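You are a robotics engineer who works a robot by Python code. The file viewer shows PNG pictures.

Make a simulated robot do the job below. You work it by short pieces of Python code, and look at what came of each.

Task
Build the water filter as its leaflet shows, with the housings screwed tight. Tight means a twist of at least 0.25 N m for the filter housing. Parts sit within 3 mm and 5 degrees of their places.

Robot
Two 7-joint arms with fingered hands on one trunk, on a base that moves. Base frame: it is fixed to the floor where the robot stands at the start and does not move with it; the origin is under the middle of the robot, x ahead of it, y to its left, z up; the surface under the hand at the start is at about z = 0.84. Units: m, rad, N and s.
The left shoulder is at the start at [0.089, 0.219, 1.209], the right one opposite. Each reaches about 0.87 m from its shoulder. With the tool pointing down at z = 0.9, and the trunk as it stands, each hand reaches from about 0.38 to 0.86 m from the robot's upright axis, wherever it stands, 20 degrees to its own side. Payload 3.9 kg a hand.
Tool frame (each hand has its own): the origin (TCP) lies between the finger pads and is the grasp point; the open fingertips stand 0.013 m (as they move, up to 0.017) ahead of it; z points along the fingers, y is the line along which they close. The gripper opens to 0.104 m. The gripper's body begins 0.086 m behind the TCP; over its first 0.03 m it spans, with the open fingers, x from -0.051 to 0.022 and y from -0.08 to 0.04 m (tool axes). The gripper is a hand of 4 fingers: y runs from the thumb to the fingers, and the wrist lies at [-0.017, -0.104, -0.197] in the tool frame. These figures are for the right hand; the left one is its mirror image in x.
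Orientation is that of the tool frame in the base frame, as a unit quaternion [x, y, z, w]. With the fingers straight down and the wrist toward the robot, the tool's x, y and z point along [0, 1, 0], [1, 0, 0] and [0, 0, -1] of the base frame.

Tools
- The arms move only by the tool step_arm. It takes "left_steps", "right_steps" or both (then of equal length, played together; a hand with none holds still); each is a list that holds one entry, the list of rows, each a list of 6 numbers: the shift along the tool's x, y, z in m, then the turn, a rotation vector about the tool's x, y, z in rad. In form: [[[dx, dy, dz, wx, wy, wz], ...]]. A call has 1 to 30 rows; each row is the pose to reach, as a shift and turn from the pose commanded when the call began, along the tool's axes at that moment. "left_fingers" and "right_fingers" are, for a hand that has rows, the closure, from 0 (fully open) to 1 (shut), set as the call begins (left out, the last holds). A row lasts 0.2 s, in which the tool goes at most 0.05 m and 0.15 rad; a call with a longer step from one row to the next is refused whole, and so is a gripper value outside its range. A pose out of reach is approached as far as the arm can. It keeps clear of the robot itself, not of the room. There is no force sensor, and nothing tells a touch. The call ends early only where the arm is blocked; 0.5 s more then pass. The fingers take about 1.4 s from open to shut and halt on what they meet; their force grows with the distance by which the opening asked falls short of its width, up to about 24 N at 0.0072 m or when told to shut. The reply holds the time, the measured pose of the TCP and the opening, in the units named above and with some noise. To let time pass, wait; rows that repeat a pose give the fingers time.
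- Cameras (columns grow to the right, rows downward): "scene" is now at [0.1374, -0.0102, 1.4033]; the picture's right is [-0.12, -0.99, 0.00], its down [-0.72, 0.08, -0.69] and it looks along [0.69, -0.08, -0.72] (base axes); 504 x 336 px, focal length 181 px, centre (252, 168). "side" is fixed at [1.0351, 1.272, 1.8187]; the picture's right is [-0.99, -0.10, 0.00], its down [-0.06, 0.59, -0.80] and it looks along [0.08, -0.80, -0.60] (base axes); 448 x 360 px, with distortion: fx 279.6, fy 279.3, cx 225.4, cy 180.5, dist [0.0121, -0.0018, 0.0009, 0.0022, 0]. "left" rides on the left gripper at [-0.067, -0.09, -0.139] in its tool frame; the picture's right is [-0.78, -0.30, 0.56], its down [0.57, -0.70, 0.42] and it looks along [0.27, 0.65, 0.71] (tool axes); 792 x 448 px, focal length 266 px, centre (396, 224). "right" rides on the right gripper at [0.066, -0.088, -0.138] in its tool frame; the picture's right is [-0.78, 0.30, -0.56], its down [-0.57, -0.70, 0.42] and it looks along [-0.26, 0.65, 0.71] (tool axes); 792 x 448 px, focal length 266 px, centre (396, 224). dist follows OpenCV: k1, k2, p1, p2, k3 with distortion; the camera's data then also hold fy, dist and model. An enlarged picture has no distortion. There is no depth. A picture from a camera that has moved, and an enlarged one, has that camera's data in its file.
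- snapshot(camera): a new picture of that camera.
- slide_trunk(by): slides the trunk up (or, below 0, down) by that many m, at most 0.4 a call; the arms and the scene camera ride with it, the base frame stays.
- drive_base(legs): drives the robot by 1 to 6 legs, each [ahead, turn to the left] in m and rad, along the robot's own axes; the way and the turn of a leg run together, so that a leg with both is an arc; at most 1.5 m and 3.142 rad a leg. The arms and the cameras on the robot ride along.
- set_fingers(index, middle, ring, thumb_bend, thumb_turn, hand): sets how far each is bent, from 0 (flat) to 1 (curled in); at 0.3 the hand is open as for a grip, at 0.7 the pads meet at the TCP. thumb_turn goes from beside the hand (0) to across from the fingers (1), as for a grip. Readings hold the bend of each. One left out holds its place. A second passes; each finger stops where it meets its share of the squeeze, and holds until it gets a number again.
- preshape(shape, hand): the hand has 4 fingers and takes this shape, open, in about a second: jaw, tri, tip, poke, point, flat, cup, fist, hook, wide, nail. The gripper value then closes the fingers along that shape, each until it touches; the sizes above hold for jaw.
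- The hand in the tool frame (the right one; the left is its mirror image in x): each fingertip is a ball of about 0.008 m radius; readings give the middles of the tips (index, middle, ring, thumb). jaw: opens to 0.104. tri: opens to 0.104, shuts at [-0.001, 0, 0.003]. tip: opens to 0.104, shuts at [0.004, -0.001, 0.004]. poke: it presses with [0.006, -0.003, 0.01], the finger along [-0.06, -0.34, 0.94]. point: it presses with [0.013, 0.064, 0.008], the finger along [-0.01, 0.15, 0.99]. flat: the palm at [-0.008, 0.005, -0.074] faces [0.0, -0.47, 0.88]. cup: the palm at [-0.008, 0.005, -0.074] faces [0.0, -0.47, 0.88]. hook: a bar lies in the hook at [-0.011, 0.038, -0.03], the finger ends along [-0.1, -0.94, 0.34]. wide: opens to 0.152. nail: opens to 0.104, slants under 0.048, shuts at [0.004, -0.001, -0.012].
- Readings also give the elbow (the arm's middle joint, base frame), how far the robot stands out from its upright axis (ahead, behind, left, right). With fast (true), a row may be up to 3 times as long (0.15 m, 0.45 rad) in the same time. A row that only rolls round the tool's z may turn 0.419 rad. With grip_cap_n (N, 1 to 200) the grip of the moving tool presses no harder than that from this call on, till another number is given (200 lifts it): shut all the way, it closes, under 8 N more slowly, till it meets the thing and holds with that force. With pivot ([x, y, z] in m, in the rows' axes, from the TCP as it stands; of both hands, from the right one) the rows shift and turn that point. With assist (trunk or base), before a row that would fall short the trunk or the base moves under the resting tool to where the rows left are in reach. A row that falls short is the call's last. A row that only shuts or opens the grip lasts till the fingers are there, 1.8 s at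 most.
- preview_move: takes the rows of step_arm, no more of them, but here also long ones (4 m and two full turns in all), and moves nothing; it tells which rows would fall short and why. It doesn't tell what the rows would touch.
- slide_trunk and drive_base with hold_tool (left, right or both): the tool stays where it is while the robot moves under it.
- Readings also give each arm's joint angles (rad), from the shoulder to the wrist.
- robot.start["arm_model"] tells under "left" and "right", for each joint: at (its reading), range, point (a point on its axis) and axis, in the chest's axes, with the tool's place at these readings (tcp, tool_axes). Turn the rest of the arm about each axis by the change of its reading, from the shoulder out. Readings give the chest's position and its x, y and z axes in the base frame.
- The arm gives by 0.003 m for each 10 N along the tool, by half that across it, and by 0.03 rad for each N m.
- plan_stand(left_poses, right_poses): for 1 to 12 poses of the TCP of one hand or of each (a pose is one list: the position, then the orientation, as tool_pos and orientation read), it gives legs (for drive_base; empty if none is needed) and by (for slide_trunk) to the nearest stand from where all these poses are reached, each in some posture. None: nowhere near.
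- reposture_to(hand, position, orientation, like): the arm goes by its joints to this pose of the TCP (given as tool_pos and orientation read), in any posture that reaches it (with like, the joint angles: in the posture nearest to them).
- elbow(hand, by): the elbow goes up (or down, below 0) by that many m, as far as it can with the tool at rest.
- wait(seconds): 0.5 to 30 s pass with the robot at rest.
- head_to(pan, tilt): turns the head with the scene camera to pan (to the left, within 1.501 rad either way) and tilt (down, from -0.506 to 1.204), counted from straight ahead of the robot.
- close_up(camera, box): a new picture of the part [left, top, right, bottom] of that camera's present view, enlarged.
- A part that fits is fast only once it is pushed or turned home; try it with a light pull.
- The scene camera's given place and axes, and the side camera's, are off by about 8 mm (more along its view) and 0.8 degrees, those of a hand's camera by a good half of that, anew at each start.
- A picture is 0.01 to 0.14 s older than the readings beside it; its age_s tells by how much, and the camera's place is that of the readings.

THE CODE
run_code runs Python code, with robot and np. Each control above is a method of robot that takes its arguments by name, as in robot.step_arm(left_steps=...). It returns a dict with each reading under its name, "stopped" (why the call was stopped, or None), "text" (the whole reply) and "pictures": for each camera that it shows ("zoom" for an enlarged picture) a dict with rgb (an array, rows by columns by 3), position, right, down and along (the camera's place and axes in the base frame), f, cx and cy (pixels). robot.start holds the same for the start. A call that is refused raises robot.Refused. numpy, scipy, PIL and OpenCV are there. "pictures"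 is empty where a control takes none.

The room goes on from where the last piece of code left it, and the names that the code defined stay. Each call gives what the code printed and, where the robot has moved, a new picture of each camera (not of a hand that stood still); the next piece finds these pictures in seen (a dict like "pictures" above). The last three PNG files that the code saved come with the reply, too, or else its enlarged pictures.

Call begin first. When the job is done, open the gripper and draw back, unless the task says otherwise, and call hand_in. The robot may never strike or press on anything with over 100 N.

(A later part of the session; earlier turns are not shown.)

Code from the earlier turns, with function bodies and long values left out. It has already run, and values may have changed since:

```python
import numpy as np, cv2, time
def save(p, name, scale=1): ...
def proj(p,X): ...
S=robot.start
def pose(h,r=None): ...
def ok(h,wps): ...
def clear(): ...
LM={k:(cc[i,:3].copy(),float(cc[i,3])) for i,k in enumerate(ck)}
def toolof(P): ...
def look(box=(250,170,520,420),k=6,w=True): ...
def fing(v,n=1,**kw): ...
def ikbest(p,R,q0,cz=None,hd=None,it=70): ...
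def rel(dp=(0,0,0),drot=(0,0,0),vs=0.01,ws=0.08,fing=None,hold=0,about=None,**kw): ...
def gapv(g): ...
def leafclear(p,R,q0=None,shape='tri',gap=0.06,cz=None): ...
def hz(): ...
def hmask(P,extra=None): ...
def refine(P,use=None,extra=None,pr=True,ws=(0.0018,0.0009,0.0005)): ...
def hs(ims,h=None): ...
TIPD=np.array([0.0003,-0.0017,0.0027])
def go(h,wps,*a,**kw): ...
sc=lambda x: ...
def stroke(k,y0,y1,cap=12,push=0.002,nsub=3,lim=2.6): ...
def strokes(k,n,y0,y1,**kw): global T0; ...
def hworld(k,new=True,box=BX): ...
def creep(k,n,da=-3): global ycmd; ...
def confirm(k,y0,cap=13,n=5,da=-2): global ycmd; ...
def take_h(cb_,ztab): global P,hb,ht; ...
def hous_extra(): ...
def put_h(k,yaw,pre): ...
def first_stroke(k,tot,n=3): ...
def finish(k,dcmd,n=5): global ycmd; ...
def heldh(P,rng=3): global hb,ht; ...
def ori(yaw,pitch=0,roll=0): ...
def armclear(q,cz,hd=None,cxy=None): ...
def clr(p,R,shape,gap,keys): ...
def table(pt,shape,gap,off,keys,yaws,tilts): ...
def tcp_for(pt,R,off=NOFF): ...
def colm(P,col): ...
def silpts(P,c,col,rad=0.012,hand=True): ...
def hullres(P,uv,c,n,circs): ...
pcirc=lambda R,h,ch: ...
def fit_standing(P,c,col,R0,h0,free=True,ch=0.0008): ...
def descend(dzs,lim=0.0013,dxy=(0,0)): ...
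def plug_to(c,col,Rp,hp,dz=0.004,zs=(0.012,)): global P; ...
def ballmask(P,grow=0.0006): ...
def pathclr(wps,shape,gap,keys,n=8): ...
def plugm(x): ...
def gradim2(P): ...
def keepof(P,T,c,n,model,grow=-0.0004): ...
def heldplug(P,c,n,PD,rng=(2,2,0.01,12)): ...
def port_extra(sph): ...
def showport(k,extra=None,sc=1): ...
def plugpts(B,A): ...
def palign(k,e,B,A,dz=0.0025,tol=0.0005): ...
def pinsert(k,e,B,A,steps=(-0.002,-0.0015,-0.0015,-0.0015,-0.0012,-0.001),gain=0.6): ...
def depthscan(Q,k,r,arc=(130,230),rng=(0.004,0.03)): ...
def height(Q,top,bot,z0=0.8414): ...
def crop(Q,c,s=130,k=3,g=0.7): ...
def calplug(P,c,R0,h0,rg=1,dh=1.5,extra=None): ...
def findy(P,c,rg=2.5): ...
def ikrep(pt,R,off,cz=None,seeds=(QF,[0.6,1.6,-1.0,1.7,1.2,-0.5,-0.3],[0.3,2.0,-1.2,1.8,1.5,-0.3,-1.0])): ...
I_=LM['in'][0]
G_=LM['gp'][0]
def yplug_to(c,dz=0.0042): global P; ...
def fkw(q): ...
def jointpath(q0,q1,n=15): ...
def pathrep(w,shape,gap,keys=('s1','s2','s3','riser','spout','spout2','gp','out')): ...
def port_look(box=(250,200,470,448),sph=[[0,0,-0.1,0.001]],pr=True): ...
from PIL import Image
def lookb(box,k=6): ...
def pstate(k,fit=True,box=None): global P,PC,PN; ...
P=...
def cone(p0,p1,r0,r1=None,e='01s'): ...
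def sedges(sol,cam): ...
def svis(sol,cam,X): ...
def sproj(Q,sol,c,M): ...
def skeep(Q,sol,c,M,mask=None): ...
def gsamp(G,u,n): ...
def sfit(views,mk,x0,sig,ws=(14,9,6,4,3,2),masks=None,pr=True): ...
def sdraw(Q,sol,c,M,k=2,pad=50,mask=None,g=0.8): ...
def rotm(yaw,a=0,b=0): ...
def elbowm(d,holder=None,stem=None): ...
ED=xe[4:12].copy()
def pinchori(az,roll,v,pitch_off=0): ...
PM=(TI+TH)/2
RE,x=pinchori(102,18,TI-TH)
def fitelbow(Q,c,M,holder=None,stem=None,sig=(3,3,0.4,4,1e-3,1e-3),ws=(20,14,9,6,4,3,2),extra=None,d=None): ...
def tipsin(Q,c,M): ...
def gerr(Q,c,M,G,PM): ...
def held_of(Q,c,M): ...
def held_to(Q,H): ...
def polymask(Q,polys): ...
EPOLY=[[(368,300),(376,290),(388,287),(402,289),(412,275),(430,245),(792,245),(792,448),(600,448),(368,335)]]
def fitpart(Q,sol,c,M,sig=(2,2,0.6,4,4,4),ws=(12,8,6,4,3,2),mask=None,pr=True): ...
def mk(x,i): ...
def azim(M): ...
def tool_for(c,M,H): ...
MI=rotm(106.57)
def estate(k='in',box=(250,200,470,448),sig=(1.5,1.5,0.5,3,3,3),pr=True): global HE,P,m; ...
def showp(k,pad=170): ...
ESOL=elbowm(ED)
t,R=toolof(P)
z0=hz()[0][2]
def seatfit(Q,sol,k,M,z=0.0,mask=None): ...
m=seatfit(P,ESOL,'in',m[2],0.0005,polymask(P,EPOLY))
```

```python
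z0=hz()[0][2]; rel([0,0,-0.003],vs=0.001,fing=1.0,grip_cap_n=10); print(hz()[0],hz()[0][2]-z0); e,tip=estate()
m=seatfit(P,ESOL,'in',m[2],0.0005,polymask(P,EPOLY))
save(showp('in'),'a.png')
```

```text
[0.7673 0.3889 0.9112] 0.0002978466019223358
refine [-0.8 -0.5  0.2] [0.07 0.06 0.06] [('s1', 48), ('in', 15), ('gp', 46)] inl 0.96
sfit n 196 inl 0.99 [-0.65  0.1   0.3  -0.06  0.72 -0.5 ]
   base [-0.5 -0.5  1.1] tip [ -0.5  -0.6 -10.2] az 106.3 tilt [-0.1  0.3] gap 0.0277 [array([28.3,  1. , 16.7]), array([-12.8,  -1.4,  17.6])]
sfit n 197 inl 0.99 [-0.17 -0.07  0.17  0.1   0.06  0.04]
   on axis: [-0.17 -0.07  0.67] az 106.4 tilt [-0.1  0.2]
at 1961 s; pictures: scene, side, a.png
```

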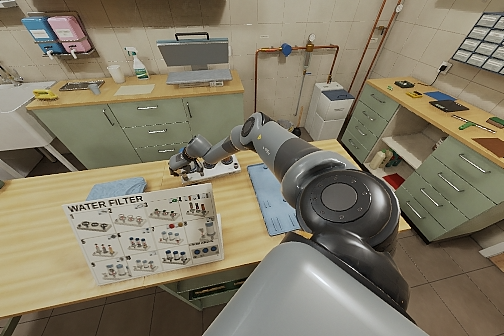

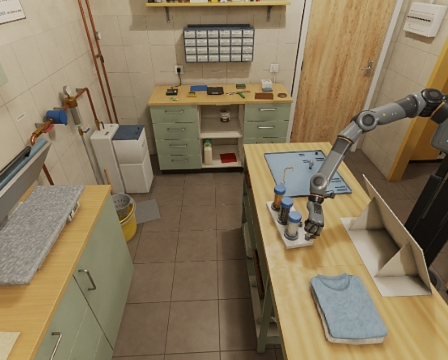

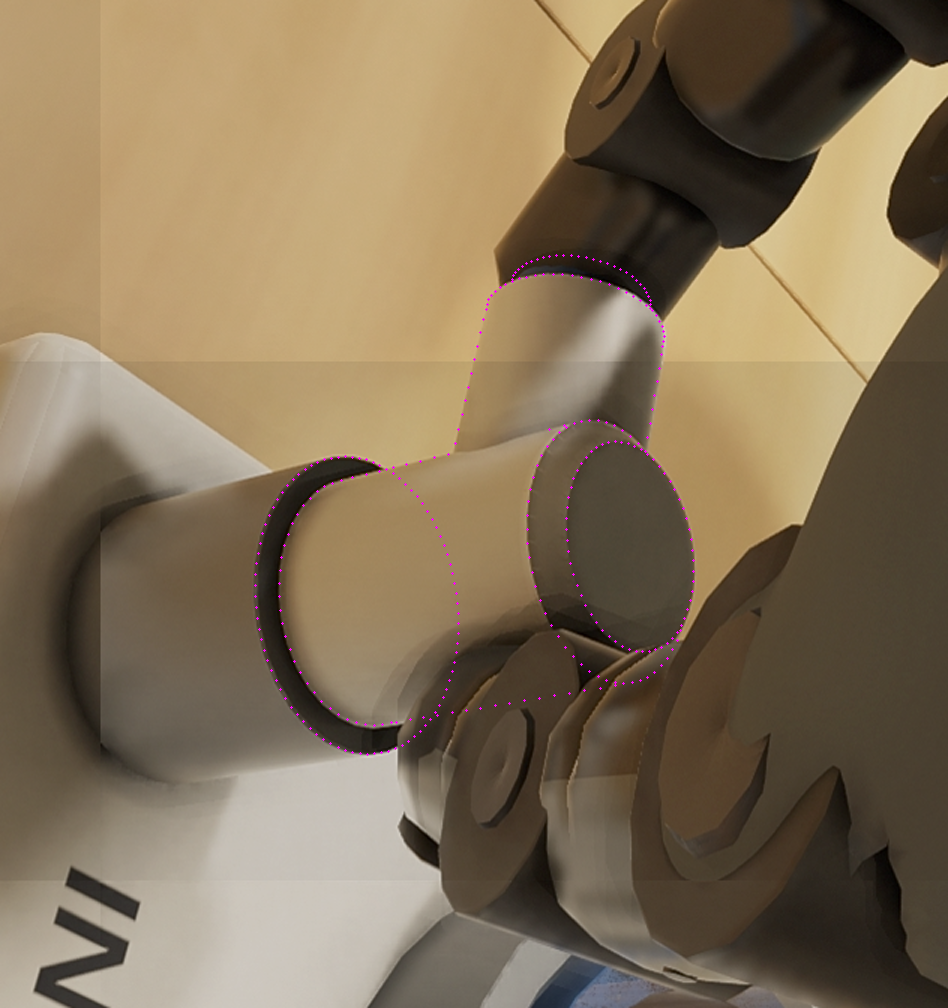

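```python
rel([0,0,0.005],vs=0.002); z0=hz()[0][2]; fing(1.0,3,grip_cap_n=3); print(z0,hz()[0],S['right_finger_gap'])
e,tip=estate(pr=False); m=seatfit(P,ESOL,'in',m[2],0.0005,polymask(P,EPOLY))
rel([0,0,0.002],vs=0.001); print(hz()[0])
e,tip=estate(pr=False); m=seatfit(P,ESOL,'in',m[2],max(0.0005,e[2]-0.0004),polymask(P,EPOLY))
save(showp('in'),'a.png')
```

```text
0.9127466014113879 [0.768  0.3886 0.9124] 0.0293
   base [-0.6 -0.7  1.3] tip [ -0.6  -0.7 -10. ] az 106.4 tilt [-0.   0.1] gap 0.0293 [array([28.2,  0.9, 16.2]), array([-14.3,  -2.5,  17.8])]
sfit n 196 inl 0.99 [-0.17 -0.08  0.25  0.12  0.02  0.03]
   on axis: [-0.17 -0.08  0.75] az 106.5 tilt [-0.   0.1]
[0.7675 0.3883 0.9127]
   base [-0.6 -0.7  1.5] tip [-0.6 -0.7 -9.8] az 106.3 tilt [-0.1 -0. ] gap 0.029 [array([27.9,  0.9, 16.8]), array([-14.7,  -2.6,  18.5])]
sfit n 203 inl 0.99 [-0.19 -0.11 -0.17  0.2   0.1   0.03]
   on axis: [-0.19 -0.11  0.9 ] az 106.5 tilt [-0.  -0.1]
at 1966 s; pictures: scene, side, a.png
```

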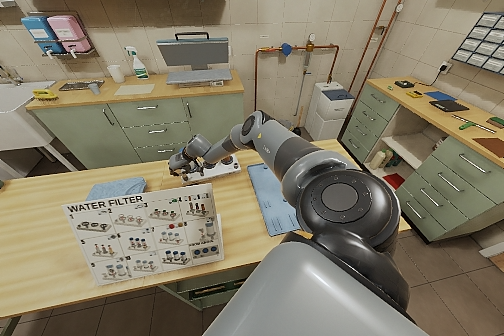

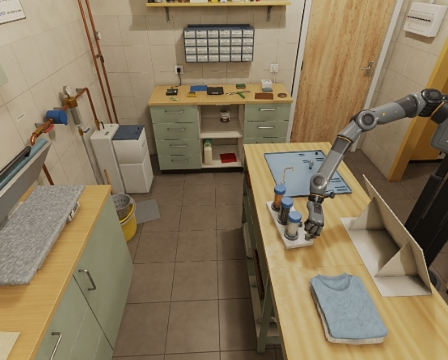

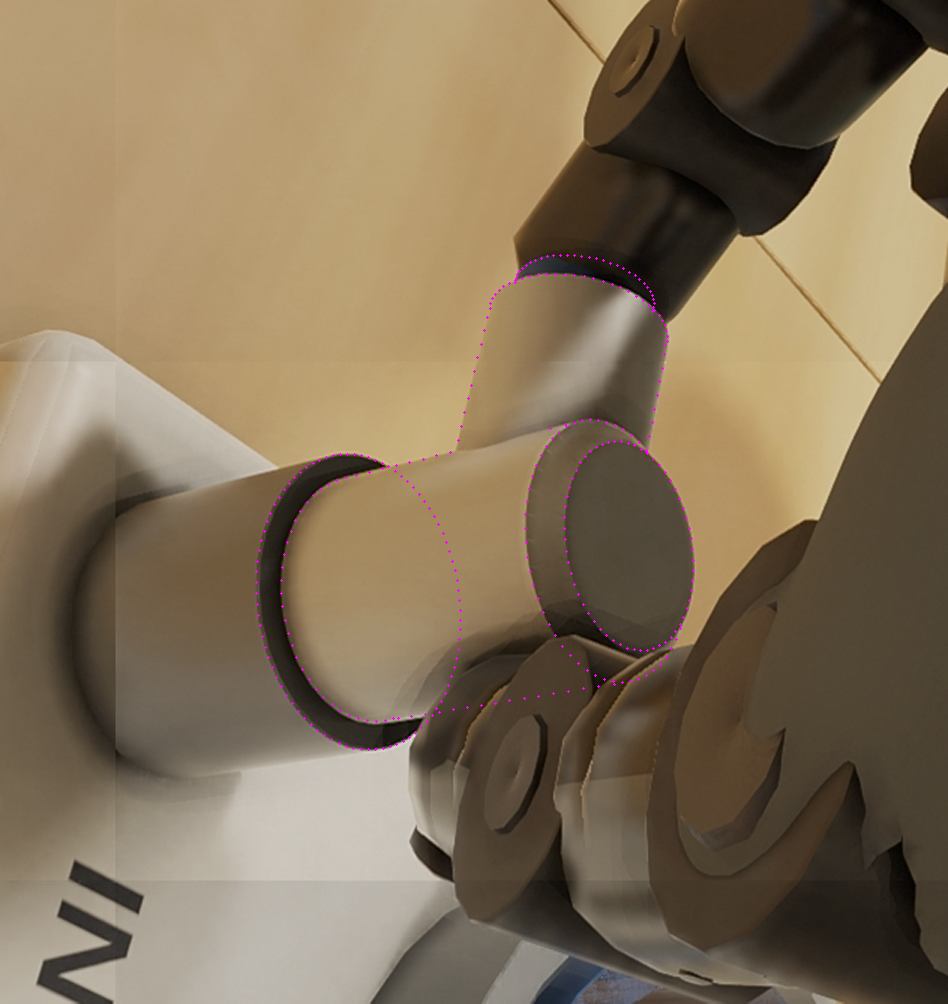

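```python
rel([0,0,0.002],vs=0.001); print(hz()[0])
e,tip=estate(pr=False); m=seatfit(P,ESOL,'in',m[2],max(0.0005,e[2]-0.0004),polymask(P,EPOLY))
save(showp('in'),'a.png')
```

```text
[0.7677 0.389  0.914 ]
   base [-0.8 -0.9  1.6] tip [-0.8 -0.9 -9.7] az 106.3 tilt [-0.1 -0. ] gap 0.0289 [array([28.3,  0.5, 17.9]), array([-14.2,  -3. ,  19.6])]
sfit n 202 inl 1.00 [-0.22 -0.09 -0.37  0.22  0.05  0.04]
   on axis: [-0.22 -0.09  0.8 ] az 106.6 tilt [-0.1 -0.1]
at 1968 s; pictures: scene, side, a.png
```

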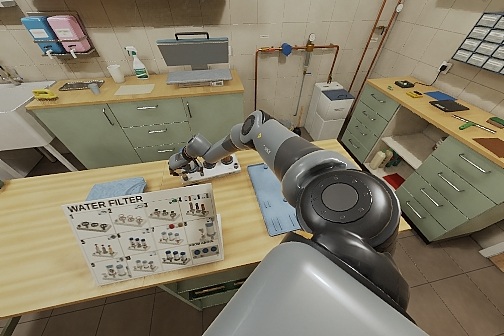

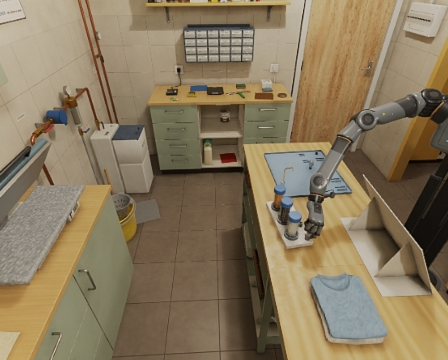

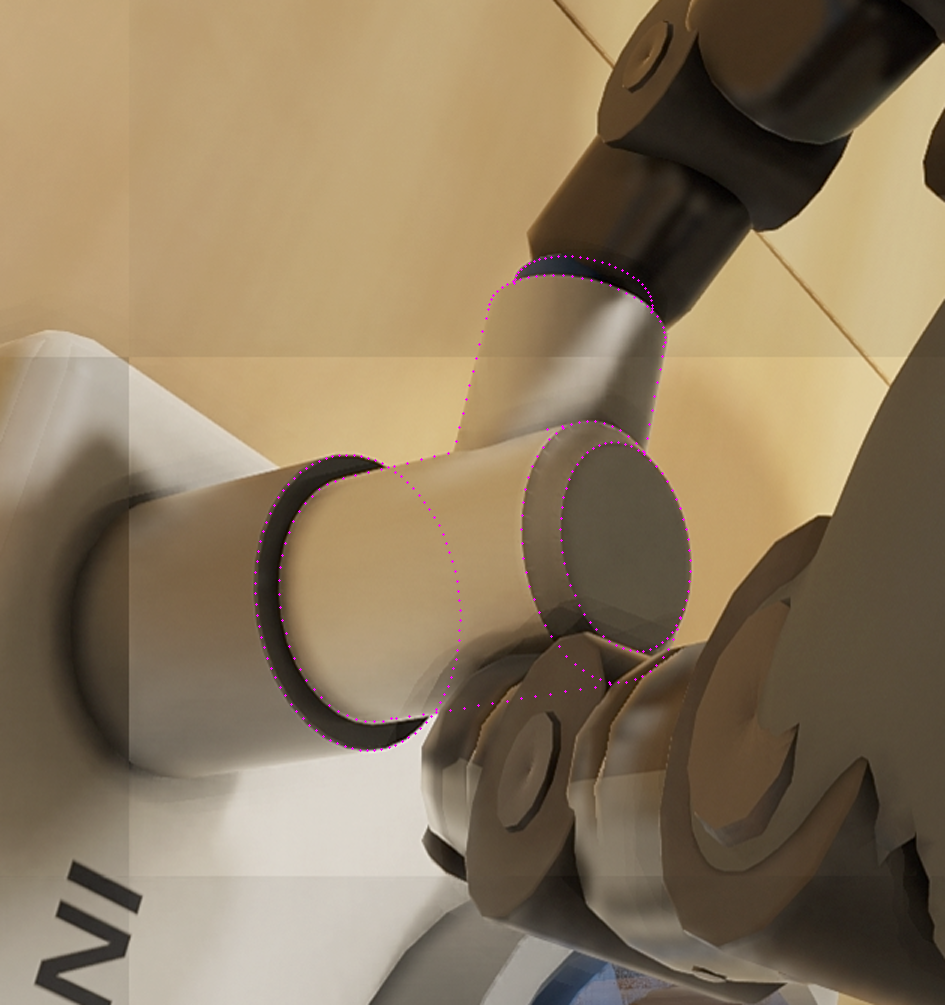

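```python
fing(gapv(0.05),3); rel([-0.006,0,0.03],vs=0.006); 
P=refine(lookb((230,200,470,448)),extra=port_extra([[0,0,-0.1,0.001]])); m=seatfit(P,ESOL,'in',MI,0.0006,hmask(P))
save(showp('in'),'a.png')
GA=np.array([0.6665,-0.225,0.883])
print(clear())
table(G_+[0,0,0.03],'tip',0.036,PM,('s1','s2'),[76,86,96,106,116],[(0,15),(0,20),(0,25),(0,30),(0,35),(0,40)])
table(G_+[0,0,0.03],'tip',0.014,PM,('s1','s2'),[-10,0,6,16],[(20,0),(25,0),(30,0),(35,0),(40,0),(45,0)])
```

```text
refine [-1.   0.1 -0.4] [0.06 0.   0.1 ] [('s1', 50), ('in', 33), ('gp', 48)] inl 0.95
sfit n 254 inl 0.98 [-0.29 -0.2   0.45  0.22  0.43 -0.3 ]
   on axis: [-0.29 -0.2   1.05] az 106.8 tilt [-0.3 -0.4]
elbow [0.558 0.028 1.317] leaf 0.166 q [1.293, 0.901, -2.08, 1.026, 0.298, 0.271, 1.082]
       0/15   0/20   0/25   0/30   0/35   0/40
  76     -9     -8     -7     -5     -3      0
  86    -11     -9     -6     -2      1      5
  96     -9     -5     -1      2      7     11
 106     -4      0      4      9     13     18
 116      2      7     11     16     21     24
       20/0   25/0   30/0   35/0   40/0   45/0
 -10     11     15     20     25     30     31
   0      8     13     18     23     28     30
   6      4      9     13     18     23     29
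  16     -2      2      7     12     17     22
at 1972 s; pictures: scene, right, side, a.png
```

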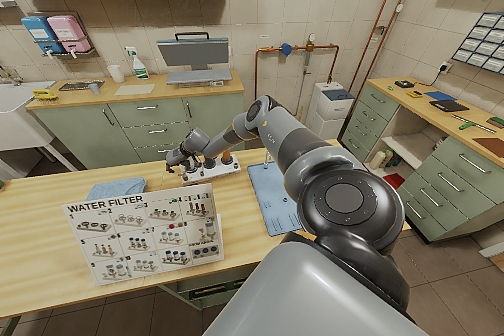

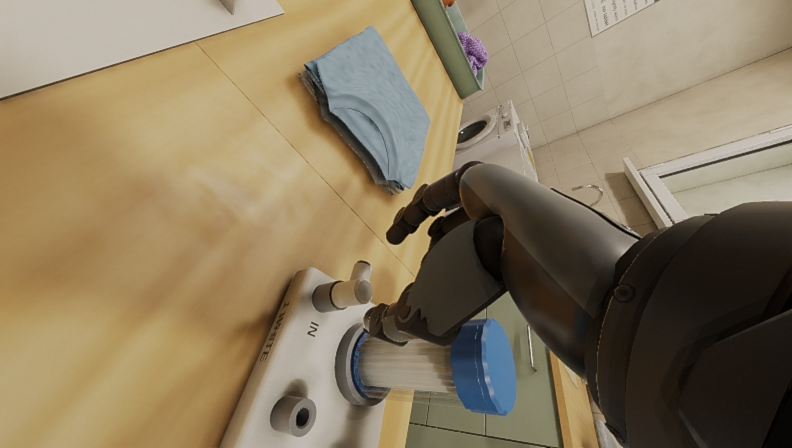

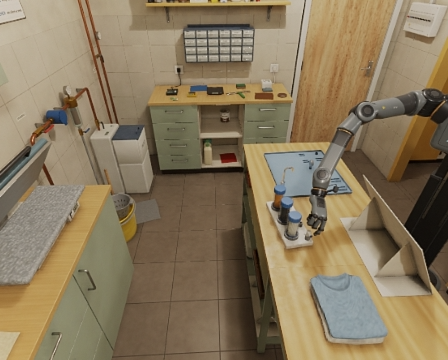

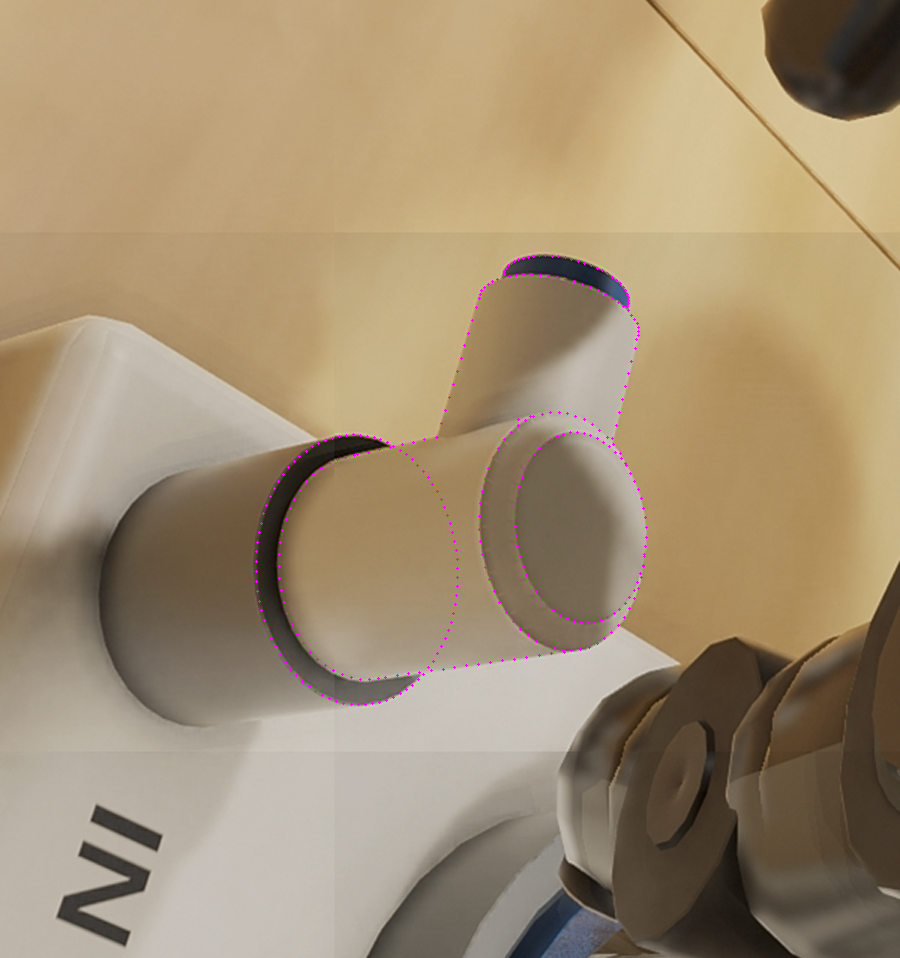

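```python
TI=np.array([0.0093,0.0236,0.0042])+TIPD; TH=np.array([0.0001,-0.0258,0.0033])+TIPD
for roll in (30,35,40):
    Rg,x=pinchori(101.5,roll,TI-TH); Rp,x2=pinchori(106.57,roll,TI-TH)
    print(roll,x,'tray',ikrep(GA,Rg,PM,seeds=([0.13,1.9,-1.4,1.9,1.1,0.5,-0.3],)))
    print('   port',clr(G_+[0,0,0.03]-Rp@PM,Rp,'tip',0.036,('s1','s2')),ikrep(G_+[0,0,0.03],Rp,PM,seeds=(S['right_joint angles'],)))
RGa,_=pinchori(101.5,35,TI-TH); t,R=pose('right')
w=[(t+[-0.015,-0.01,0.02],R),(np.array([0.742,0.3,0.97]),R),(np.array([0.742,0.2,0.97]),ori(95,4,22)),(np.array([0.72,0.05,0.96]),ori(93,5,28)),(np.array([0.68,-0.10,0.95]),RGa),(np.array([0.675,-0.20,0.945]),RGa)]
print(pathrep(w,'tip',0.05))
Image.fromarray(np.zeros((10,10,3),np.uint8)).save('x.png')
```

```text
30 [92.8975  6.2147] tray m0.78 j2 leaf 0.437/0.390 el [ 0.47 -0.25  1.37] q[-0.1  1.8 -1.5  1.6  1.1  1.  -0.5]
   port (np.float64(0.006051362326772634), 's1') m1.13 j3 leaf 0.171/0.129 el [ 0.55 -0.08  1.26] q[ 0.8  1.1 -1.4  1.2  0.1  0.1  0.7]
35 [93.4706  6.9412] tray m0.80 j2 leaf 0.438/0.390 el [ 0.47 -0.26  1.37] q[-0.1  1.8 -1.5  1.6  1.2  1.  -0.6]
   port (np.float64(0.011064564046999216), 's1') m1.23 j4 leaf 0.161/0.116 el [ 0.54 -0.09  1.23] q[ 0.6  1.1 -1.2  1.3 -0.   0.   0.6]
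40 [94.1044  7.6134] tray m0.82 j2 leaf 0.438/0.389 el [ 0.47 -0.26  1.36] q[-0.1  1.7 -1.5  1.6  1.3  1.1 -0.7]
   port (np.float64(0.016202682659248145), 's1') m1.23 j4 leaf 0.152/0.106 el [ 0.52 -0.1   1.21] q[ 0.5  1.  -1.   1.3 -0.2 -0.   0.6]
path ['19s1', '33s1', '45s1', '73s2', '80spout', '115spout']
[0.746 0.377 0.966] [ 1.35  1.   -2.08  1.2   0.26  0.2   1.1 ] m 0.48 leaf 0.167 hand 0.097
[0.742 0.3   0.97 ] [ 1.27  1.25 -1.99  1.43  0.19  0.17  1.  ] m 0.57 leaf 0.174 hand 0.086
[0.742 0.2   0.97 ] [ 0.87  1.53 -1.6   1.68  0.15  0.07  0.8 ] m 0.84 leaf 0.186 hand 0.122
[0.72 0.05 0.96] [-0.54  1.55 -0.27  1.82  0.16  0.12  0.43] m 0.61 leaf 0.217 hand 0.184
[ 0.68 -0.1   0.95] [-1.08  1.21  0.17  1.78  0.03  0.4   0.17] m 0.07 leaf 0.320 hand 0.278
[ 0.675 -0.2    0.945] [-1.16  1.18  0.19  1.56  0.05  0.67  0.12] m -0.01 leaf 0.451 hand 0.365
True
at 1972 s; pictures: scene, side, x.png
```

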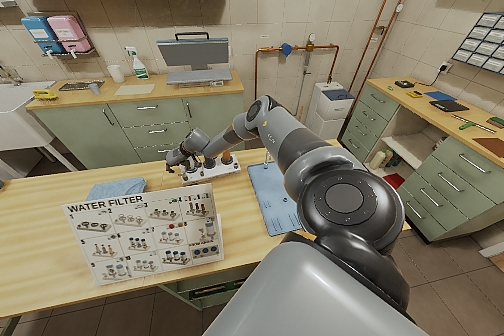

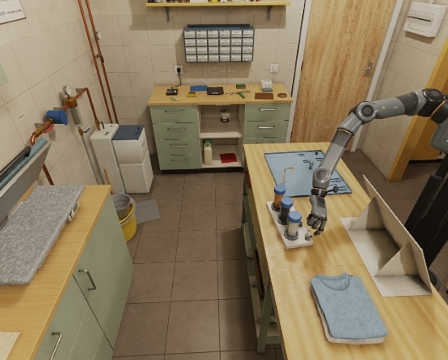

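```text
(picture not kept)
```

```python
def simpath(w,q,p0,R0,cz=None,shape='tip',gap=0.036,pr=True):
    cz=cz or S['chest position'][2]
    for p,R in w:
        wv=cv2.Rodrigues(R@R0.T)[0].ravel(); lm=9; mm=9; dq=0; hc=9; cl=(9,'')
        for s in np.linspace(0.1,1,10):
            pp,RR=p0+(np.array(p)-p0)*s,cv2.Rodrigues(wv*s)[0]@R0
            r=ikbest(pp,RR,q,cz=cz,it=0)
            if r is None: print('no ik',np.round(pp,3)); return None
            dq=max(dq,np.abs(r[0]-q).max()); q=r[0]; lm=min(lm,armclear(q,cz)[0]); mm=min(mm,r[1]); hc=min(hc,leafclear(pp,RR)); cl=min(cl,clr(pp,RR,shape,gap,('s1','s2','s3','riser','spout','spout2')))
        if pr: print(np.round(p,3),q.round(2),'m %.2f dq %.2f leaf %.3f hand %.3f clr %d%s'%(mm,dq,lm,hc,cl[0]*1000,cl[1]),'el',r[3].round(2))
        p0,R0=np.array(p),R
    return q
R18=RE; RGp,_=pinchori(106.57,35,TI-TH)
back=[(t+[-0.015,-0.01,0.02],R),(np.array([0.742,0.32,0.96]),R),(np.array([0.742,0.2,0.955]),R),(np.array([0.72,0.05,0.945]),R18),(np.array([0.66,-0.08,0.945]),R18),(np.array([0.675,-0.20,0.945]),R18),(np.array([0.675,-0.20,0.945]),RGa)]
q=simpath(back,S['right_joint angles'],t,R)
print()
pg=G_+[0,0,0.03]-RGp@PM
for nm,Rt in (('18',R18),('35',RGa)):
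    fw=[(GA-RGa@PM,RGa),(np.array([0.675,-0.20,0.945]),RGa),(np.array([0.675,-0.12,0.945]),Rt),(np.array([0.72,0.05,0.945]),Rt),(np.array([0.745,0.2,0.955]),Rt),(np.array([0.755,0.28,0.955]),Rt),(np.array([0.765,0.29,0.955]),RGp),(pg+[0,0,0.018],RGp),(pg,RGp)]
    print(nm); simpath(fw,q,*back[-1])
Image.fromarray(np.zeros((10,10,3),np.uint8)).save('x.png')
```

```text
[0.746 0.377 0.966] [ 1.35  1.   -2.08  1.2   0.26  0.2   1.1 ] m 0.48 dq 0.02 leaf 0.166 hand 0.097 clr 21s1 el [0.56 0.01 1.34]
[0.742 0.32  0.96 ] [ 1.26  1.18 -1.99  1.37  0.21  0.17  1.01] m 0.49 dq 0.02 leaf 0.173 hand 0.087 clr 32s1 el [ 0.57 -0.05  1.34]
[0.742 0.2   0.955] [ 1.01  1.48 -1.8   1.57  0.18  0.22  0.82] m 0.60 dq 0.03 leaf 0.178 hand 0.087 clr 39s1 el [ 0.55 -0.14  1.35]
[0.72  0.05  0.945] [ 0.32  1.78 -1.26  1.83  0.66  0.25  0.25] m 0.68 dq 0.08 leaf 0.224 hand 0.144 clr 75s2 el [ 0.49 -0.23  1.38]
[ 0.66  -0.08   0.945] [ 0.07  2.03 -1.34  1.98  1.01  0.56 -0.18] m 0.53 dq 0.08 leaf 0.315 hand 0.199 clr 86spout el [ 0.46 -0.23  1.44]
[ 0.675 -0.2    0.945] [-0.05  1.97 -1.45  1.66  0.87  0.9  -0.06] m 0.54 dq 0.04 leaf 0.420 hand 0.265 clr 114spout el [ 0.47 -0.24  1.43]
[ 0.675 -0.2    0.945] [-0.06  1.96 -1.51  1.78  1.23  1.01 -0.57] m 0.59 dq 0.06 leaf 0.436 hand 0.365 clr 158spout el [ 0.46 -0.24  1.42]

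18
[ 0.667 -0.223  0.891] [-0.08  1.77 -1.54  1.6   1.22  1.05 -0.59] m 0.63 dq 0.02 leaf 0.436 hand 0.367 clr 171spout el [ 0.47 -0.25  1.37]
[ 0.675 -0.2    0.945] [-0.06  1.96 -1.51  1.78  1.23  1.01 -0.57] m 0.61 dq 0.02 leaf 0.436 hand 0.365 clr 170spout el [ 0.46 -0.24  1.42]
[ 0.675 -0.12   0.945] [ 0.02  2.01 -1.36  1.85  0.92  0.68 -0.08] m 0.55 dq 0.07 leaf 0.435 hand 0.295 clr 109spout el [ 0.47 -0.24  1.44]
[0.72  0.05  0.945] [ 0.27  1.78 -1.2   1.83  0.63  0.24  0.27] m 0.57 dq 0.08 leaf 0.306 hand 0.195 clr 75spout el [ 0.49 -0.23  1.38]
[0.745 0.2   0.955] [ 0.95  1.49 -1.71  1.63  0.29  0.1   0.77] m 0.70 dq 0.08 leaf 0.210 hand 0.124 clr 63s2 el [ 0.54 -0.15  1.35]
[0.755 0.28  0.955] [ 1.16  1.28 -1.89  1.47  0.33  0.08  0.87] m 0.68 dq 0.03 leaf 0.184 hand 0.093 clr 37s1 el [ 0.56 -0.08  1.34]
[0.765 0.29  0.955] [ 0.62  1.22 -1.2   1.47  0.   -0.08  0.63] m 0.75 dq 0.07 leaf 0.155 hand 0.094 clr 37s1 el [ 0.54 -0.12  1.26]
[0.787 0.305 0.943] [ 0.69  1.13 -1.26  1.32  0.04 -0.02  0.61] m 1.05 dq 0.02 leaf 0.156 hand 0.099 clr 11s1 el [ 0.54 -0.1   1.25]
[0.787 0.305 0.925] [ 0.65  1.08 -1.22  1.26  0.02 -0.    0.58] m 1.20 dq 0.01 leaf 0.161 hand 0.115 clr 11s1 el [ 0.54 -0.09  1.23]
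35
[ 0.667 -0.223  0.891] [-0.08  1.77 -1.54  1.6   1.22  1.05 -0.59] m 0.63 dq 0.02 leaf 0.436 hand 0.367 clr 171spout el [ 0.47 -0.25  1.37]
[ 0.675 -0.2    0.945] [-0.06  1.96 -1.51  1.78  1.23  1.01 -0.57] m 0.61 dq 0.02 leaf 0.436 hand 0.365 clr 170spout el [ 0.46 -0.24  1.42]
[ 0.675 -0.12   0.945] [ 0.03  2.   -1.43  1.98  1.35  0.8  -0.7 ] m 0.53 dq 0.02 leaf 0.435 hand 0.294 clr 124spout el [ 0.47 -0.24  1.43]
[0.72  0.05  0.945] [ 0.32  1.82 -1.2   2.03  1.94  0.31 -1.18] m 0.46 dq 0.11 leaf 0.293 hand 0.186 clr 82spout el [ 0.49 -0.23  1.39]
[0.745 0.2   0.955] [ 1.07  1.51 -1.65  1.76  3.    0.18 -2.06] m -0.14 dq 0.15 leaf 0.175 hand 0.113 clr 78s2 el [ 0.55 -0.14  1.37]
[0.755 0.28  0.955] [ 1.28  1.28 -1.82  1.56  3.17  0.21 -2.11] m -0.31 dq 0.03 leaf 0.138 hand 0.077 clr 51s1 el [ 0.56 -0.07  1.36]
[0.765 0.29  0.955] [ 1.27  1.25 -1.8   1.48  3.12  0.08 -2.11] m -0.31 dq 0.01 leaf 0.139 hand 0.079 clr 40s1 el [ 0.56 -0.06  1.36]
[0.787 0.305 0.943] [ 1.24  1.16 -1.77  1.33  3.1   0.02 -2.08] m -0.26 dq 0.02 leaf 0.157 hand 0.099 clr 11s1 el [ 0.57 -0.04  1.34]
[0.787 0.305 0.925] [ 1.16  1.13 -1.71  1.28  3.07  0.01 -2.09] m -0.23 dq 0.01 leaf 0.163 hand 0.115 clr 11s1 el [ 0.56 -0.04  1.32]
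at 1972 s; pictures: x.png
```

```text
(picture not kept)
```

```python
RGa,_=pinchori(101.5,33,TI-TH); RGp,_=pinchori(106.57,33,TI-TH)
back[-1]=(back[-1][0],RGa)
if ok('right',back):
    go('right',back[:4],vs=0.03,ws=0.08); print(clear())
    go('right',back[4:],vs=0.03,ws=0.08,fing=gapv(0.06)); print(clear())
def lookat(X,hw=62,hh=70,k=6):
    s=robot.snapshot(camera='right')['pictures']['right']; u=proj(s,X)[0]
    l=int(np.clip(u[0]-hw,0,792-2*hw)); t_=int(np.clip(u[1]-hh,0,448-2*hh)); return look((l,t_,l+2*hw,t_+2*hh),k)
G1=lookat(GA-[0,0,0.01]); save(G1,'a.png',1.4)
```

```text
right at [0.7182 0.0526 0.9443] err mm [-1.8  2.6 -0.7] deg [-0.09 -0.4  -0.14] gap 0.0504 t 1975.0
elbow [ 0.491 -0.229  1.377] leaf 0.303 q [0.232, 1.775, -1.161, 1.84, 0.667, 0.227, 0.232]
right at [ 0.6759 -0.2007  0.9449] err mm [ 0.9 -0.7 -0.1] deg [ 0.17  0.09 -0.01] gap 0.0596 t 1978.2
elbow [ 0.463 -0.242  1.424] leaf 0.439 q [-0.188, 1.962, -1.379, 1.765, 1.197, 0.995, -0.508]
at 1979 s; pictures: scene, right, side, a.png
```

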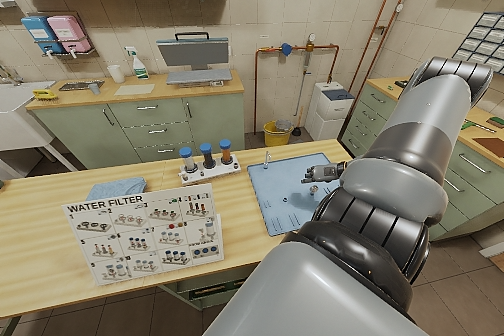

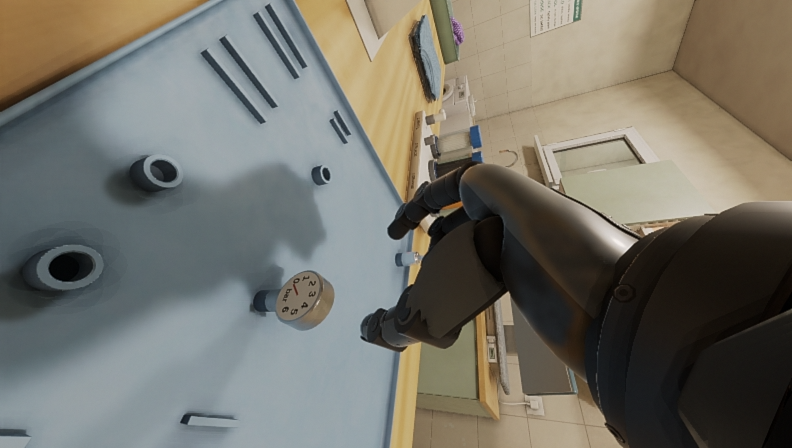

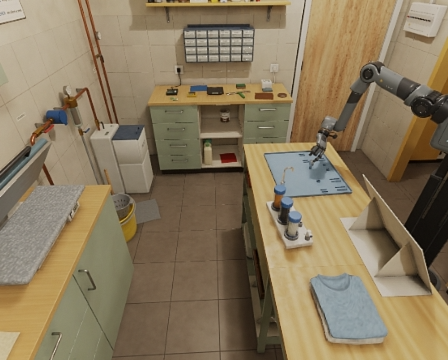

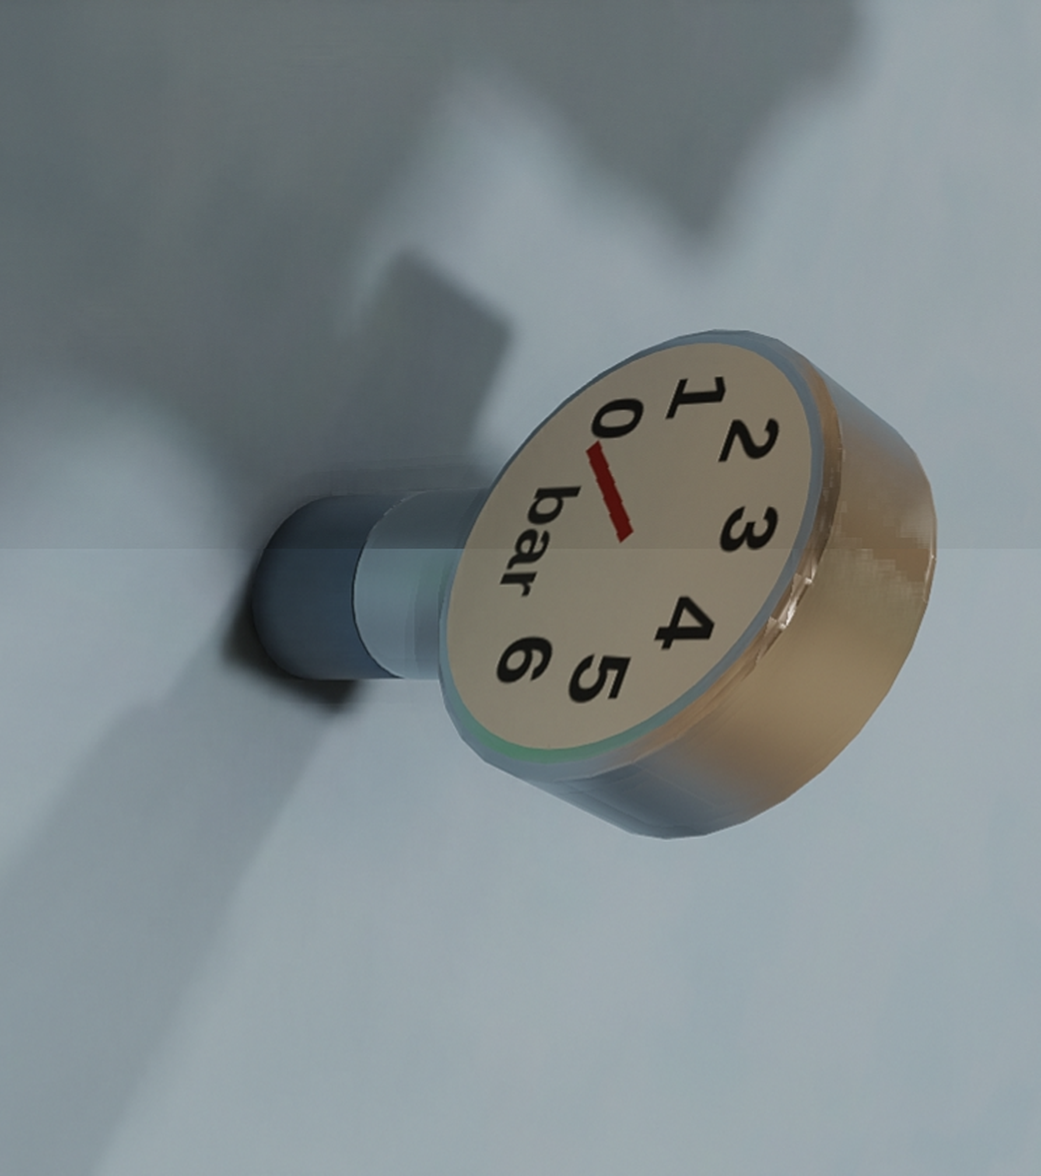

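```python
go('right',[(np.array([0.68,-0.155,0.925]),RGa)],vs=0.02); G2=lookat(GA-[0,0,0.01])
go('right',[(np.array([0.675,-0.19,0.945]),RGa),(np.array([0.669,-0.224,0.935]),RGa)],vs=0.02); G3=lookat(GA-[0,0,0.01]); print(clear())
def gaugem(d,holder=None,stem=None):
    R,zc,yf,yb,ch,rd,rn=np.array(d[:7])/1000
    sol=[cone([0,yb,zc],[0,yf-ch,zc],R,None,'0s'),cone([0,yf-ch,zc],[0,yf,zc],R,R-ch,'0'),cone([0,yf,zc],[0,yf+0.0002,zc],rd,None,'1'),cone([0,0,0],[0,0,zc-R+0.002],rn,None,'0s')]
    if holder: sol.append(cone([0,0,-holder/1000],[0,0,-0.0001],rn+0.0002,None,'0'))
    if stem is not None: sol.append(cone([0,0,-stem[1]/1000],[0,0,0],stem[0]/1000,None,'0s'))
    return sol
GV=[G1,G2,G3]
def mk(x,i): return gaugem(x[4:11],x[11]),np.array(x[:3])/1000+(np.r_[x[10+2*i:12+2*i],0]/1000 if i else 0),rotm(x[3])
x0=np.array([666.5,-225,853.4,101.5,18,30,7,-7,0.8,16,7.5,11.2,0,0,0,0])
save(hs([sdraw(Q,*mk(x0,i),k=1) for i,Q in enumerate(GV)],600),'a.png')
```

```text
right at [ 0.6772 -0.1565  0.9233] err mm [-2.8 -1.5 -1.7] deg [0.02 0.08 0.07] gap 0.0596 t 1979.6
right at [ 0.672  -0.2227  0.9372] err mm [3.  1.3 2.2] deg [ 0.14 -0.14  0.09] gap 0.0596 t 1981.4
elbow [ 0.463 -0.247  1.411] leaf 0.440 q [-0.216, 1.918, -1.396, 1.695, 1.185, 1.047, -0.506]
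code129:8: RuntimeWarning: invalid value encountered in divide
  a=np.cross([0,1,0],n); a/=np.linalg.norm(a); return a,np.cross(n,a)
at 1982 s; pictures: scene, right, side
```

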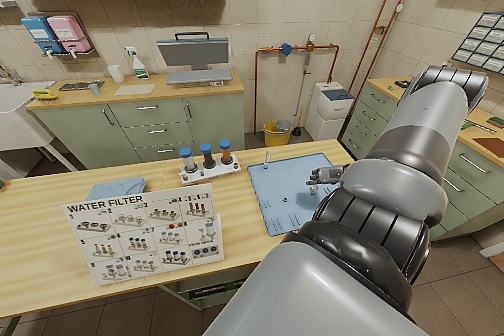

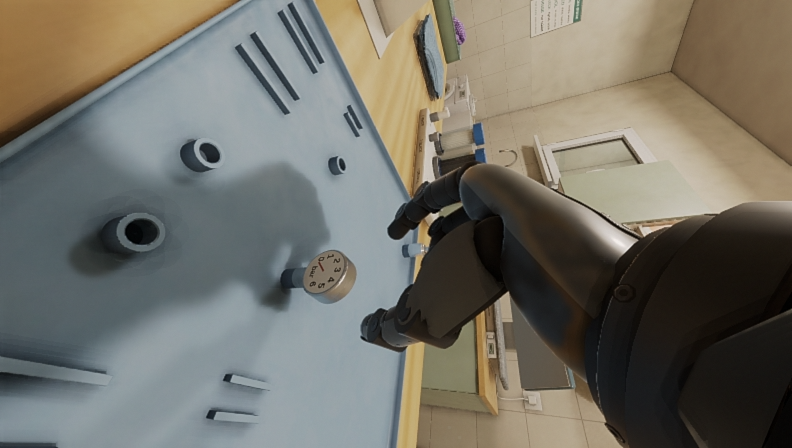

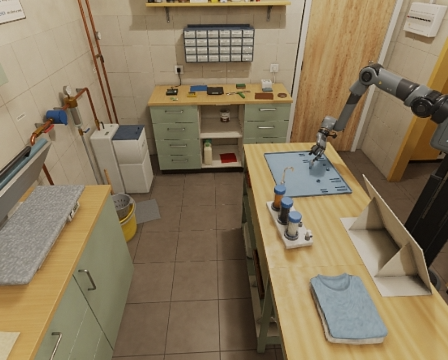

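```python
def basis(n):
    a=np.cross([0,1,0] if abs(n[1])<0.9 else [0,0,1],n); a/=np.linalg.norm(a); return a,np.cross(n,a)
save(hs([sdraw(Q,*mk(x0,i),k=1) for i,Q in enumerate(GV)],560),'a.png')
```

```text
at 1982 s; pictures: none, as the robot has not moved
```

```python
ims=[sdraw(Q,*mk(x0,i),k=1) for i,Q in enumerate(GV)]; print([i.shape for i in ims])
def hsw(ims,W=1850,H=900):
    im=hs(ims,H); return im if im.shape[1]<=W else hs(ims,int(H*W/im.shape[1]))
save(hsw(ims),'b.png')
```

```text
[(446, 588, 3), (580, 654, 3), (410, 556, 3)]
at 1982 s; pictures: b.png
```

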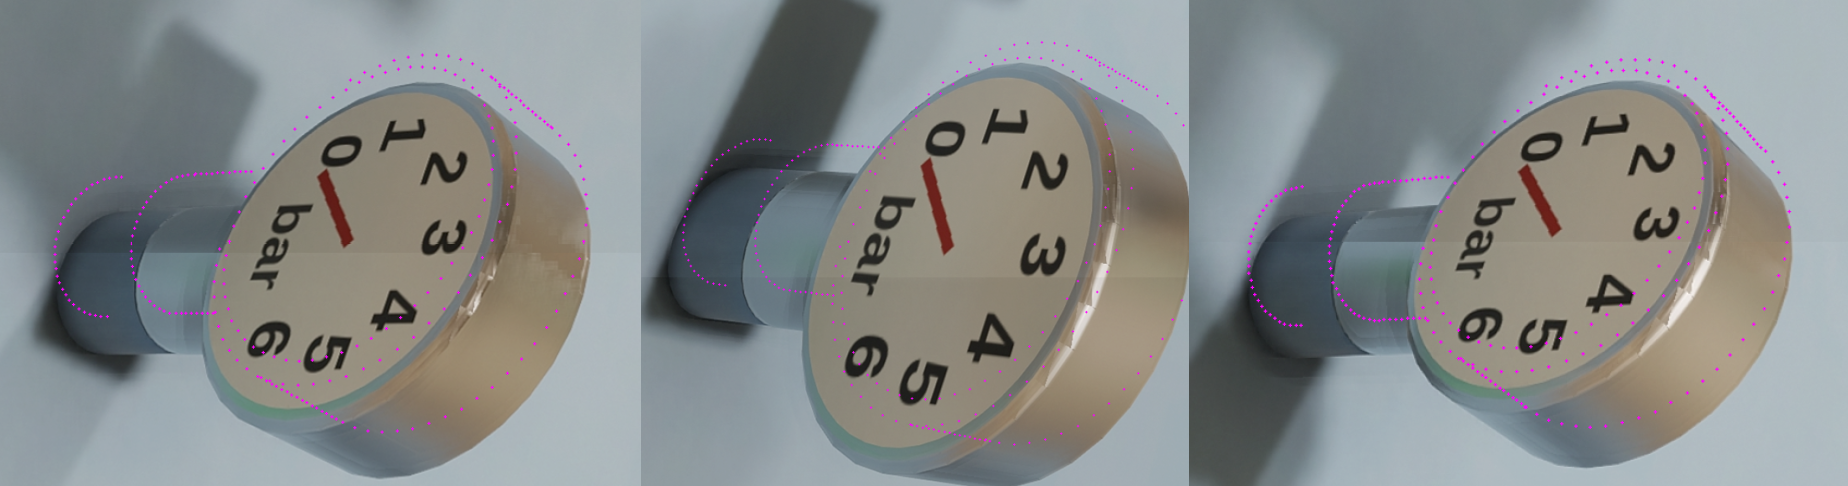

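```python
x0=np.array([666.5,-229,853.4,101.5,18.6,30,7,-7,1.0,16.6,7.6,11.2,0,0,0,0])
sg=[3,3,0.5,4,1,2,1.5,1.5,0.5,1,1,1.5,0.7,0.7,0.7,0.7]
xg=sfit(GV,mk,x0,sg,ws=(20,14,9,6,4,3,2))
save(hsw([sdraw(Q,*mk(xg,i),k=2,pad=20) for i,Q in enumerate(GV)]),'b.png')
```

```text
sfit n 736 inl 0.99 [ 670.7  -226.85  852.47  102.32   18.88   29.11    8.34   -6.69    1.18   16.92    7.88   11.55   -2.28   -0.86   -0.43    0.59]
at 1982 s; pictures: b.png
```

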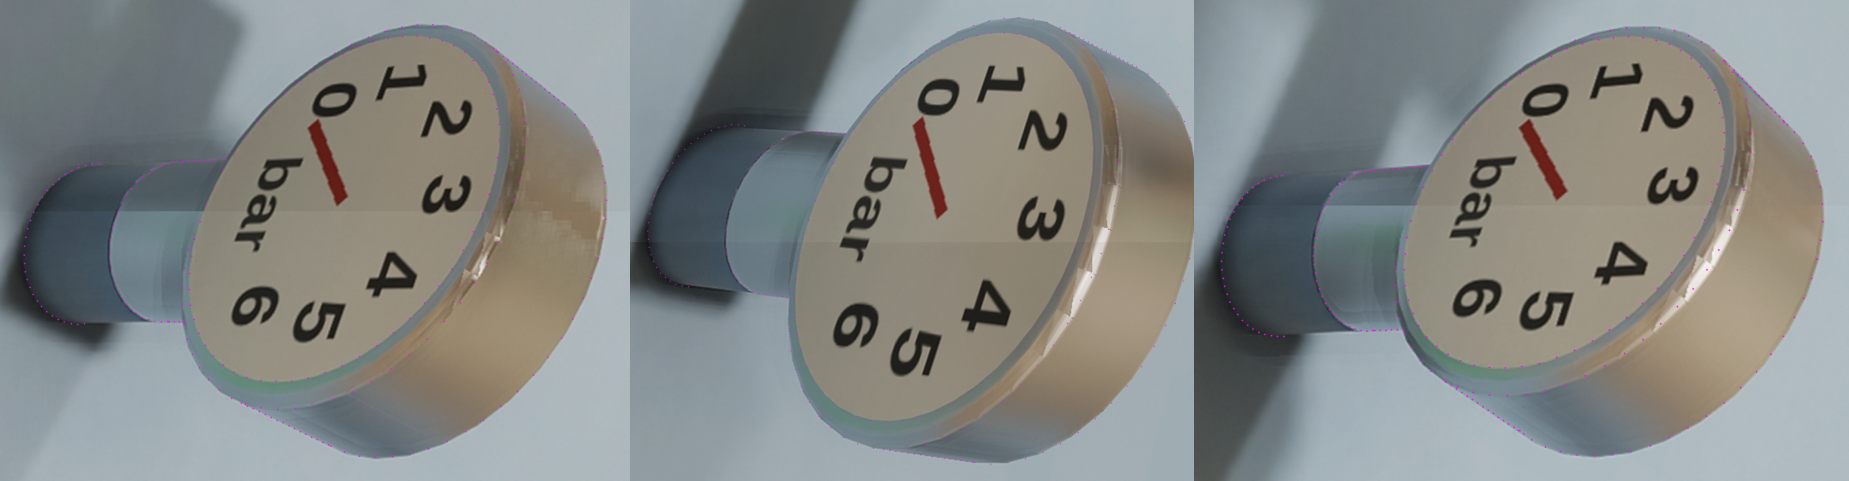

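```python
x0=xg.copy(); x0[2]=853.4; x0[0]-=1.1; x0[1]-=0.6; x0[12:]=0; sg[2]=0.1
xg=sfit(GV,mk,x0,sg,ws=(14,9,6,4,3,2)); GD=xg[4:11].copy()
Gc=np.array([xg[0]+(xg[12]+xg[14])/3,xg[1]+(xg[13]+xg[15])/3,xg[2]])/1000; GM=rotm(xg[3]); GG=np.array([0,0.0002,GD[1]/1000])
TI=np.array([0.0094,0.0247,0.0043])+TIPD; TH=np.array([0.0001,-0.0270,0.0033])+TIPD; PM=(TI+TH)/2
RGa,x=pinchori(xg[3],33,TI-TH); pg=Gc+GM@GG-RGa@PM; print(Gc,pg,x)
go('right',[(pg+[0,0,0.028],RGa)],vs=0.01,fing=gapv(0.058))
Q=look((290,190,440,380),6); m=fitpart(Q,gaugem(GD,11.4),Gc,GM,sig=(3,3,0.3,3,1e-3,1e-3),ws=(20,14,9,6,4,3,2),mask=hmask(Q)); e=gerr(Q,m[1],m[2],GG,PM); print(m[1],azim(m[2]),e,tipsin(Q,*m[1:]))
save(sdraw(Q,*m,pad=170,k=1),'a.png',1.5)
```

```text
sfit n 736 inl 1.00 [ 670.05 -227.31  853.35  102.34   18.77   28.93    8.29   -6.67    1.18   16.82    7.84   11.49   -2.37   -0.66   -0.49    0.44]
[ 0.6691 -0.2274  0.8533] [ 0.6694 -0.2255  0.8908] [94.4033  6.5146]
right at [ 0.6681 -0.2265  0.9173] err mm [-1.3 -1.  -1.5] deg [-0.2  -0.19 -0.27] gap 0.0596 t 1982.6
sfit n 255 inl 0.99 [-0.43 -0.2  -0.16  0.08  0.    0.  ]
[ 0.6687 -0.2276  0.8532] 102.41625287383884 [-0.0001 -0.0004  0.0272] [array([37. , -0.5, 57.8]), array([-37.2,   1.8,  55.6])]
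at 1983 s; pictures: scene, right, side, a.png
```

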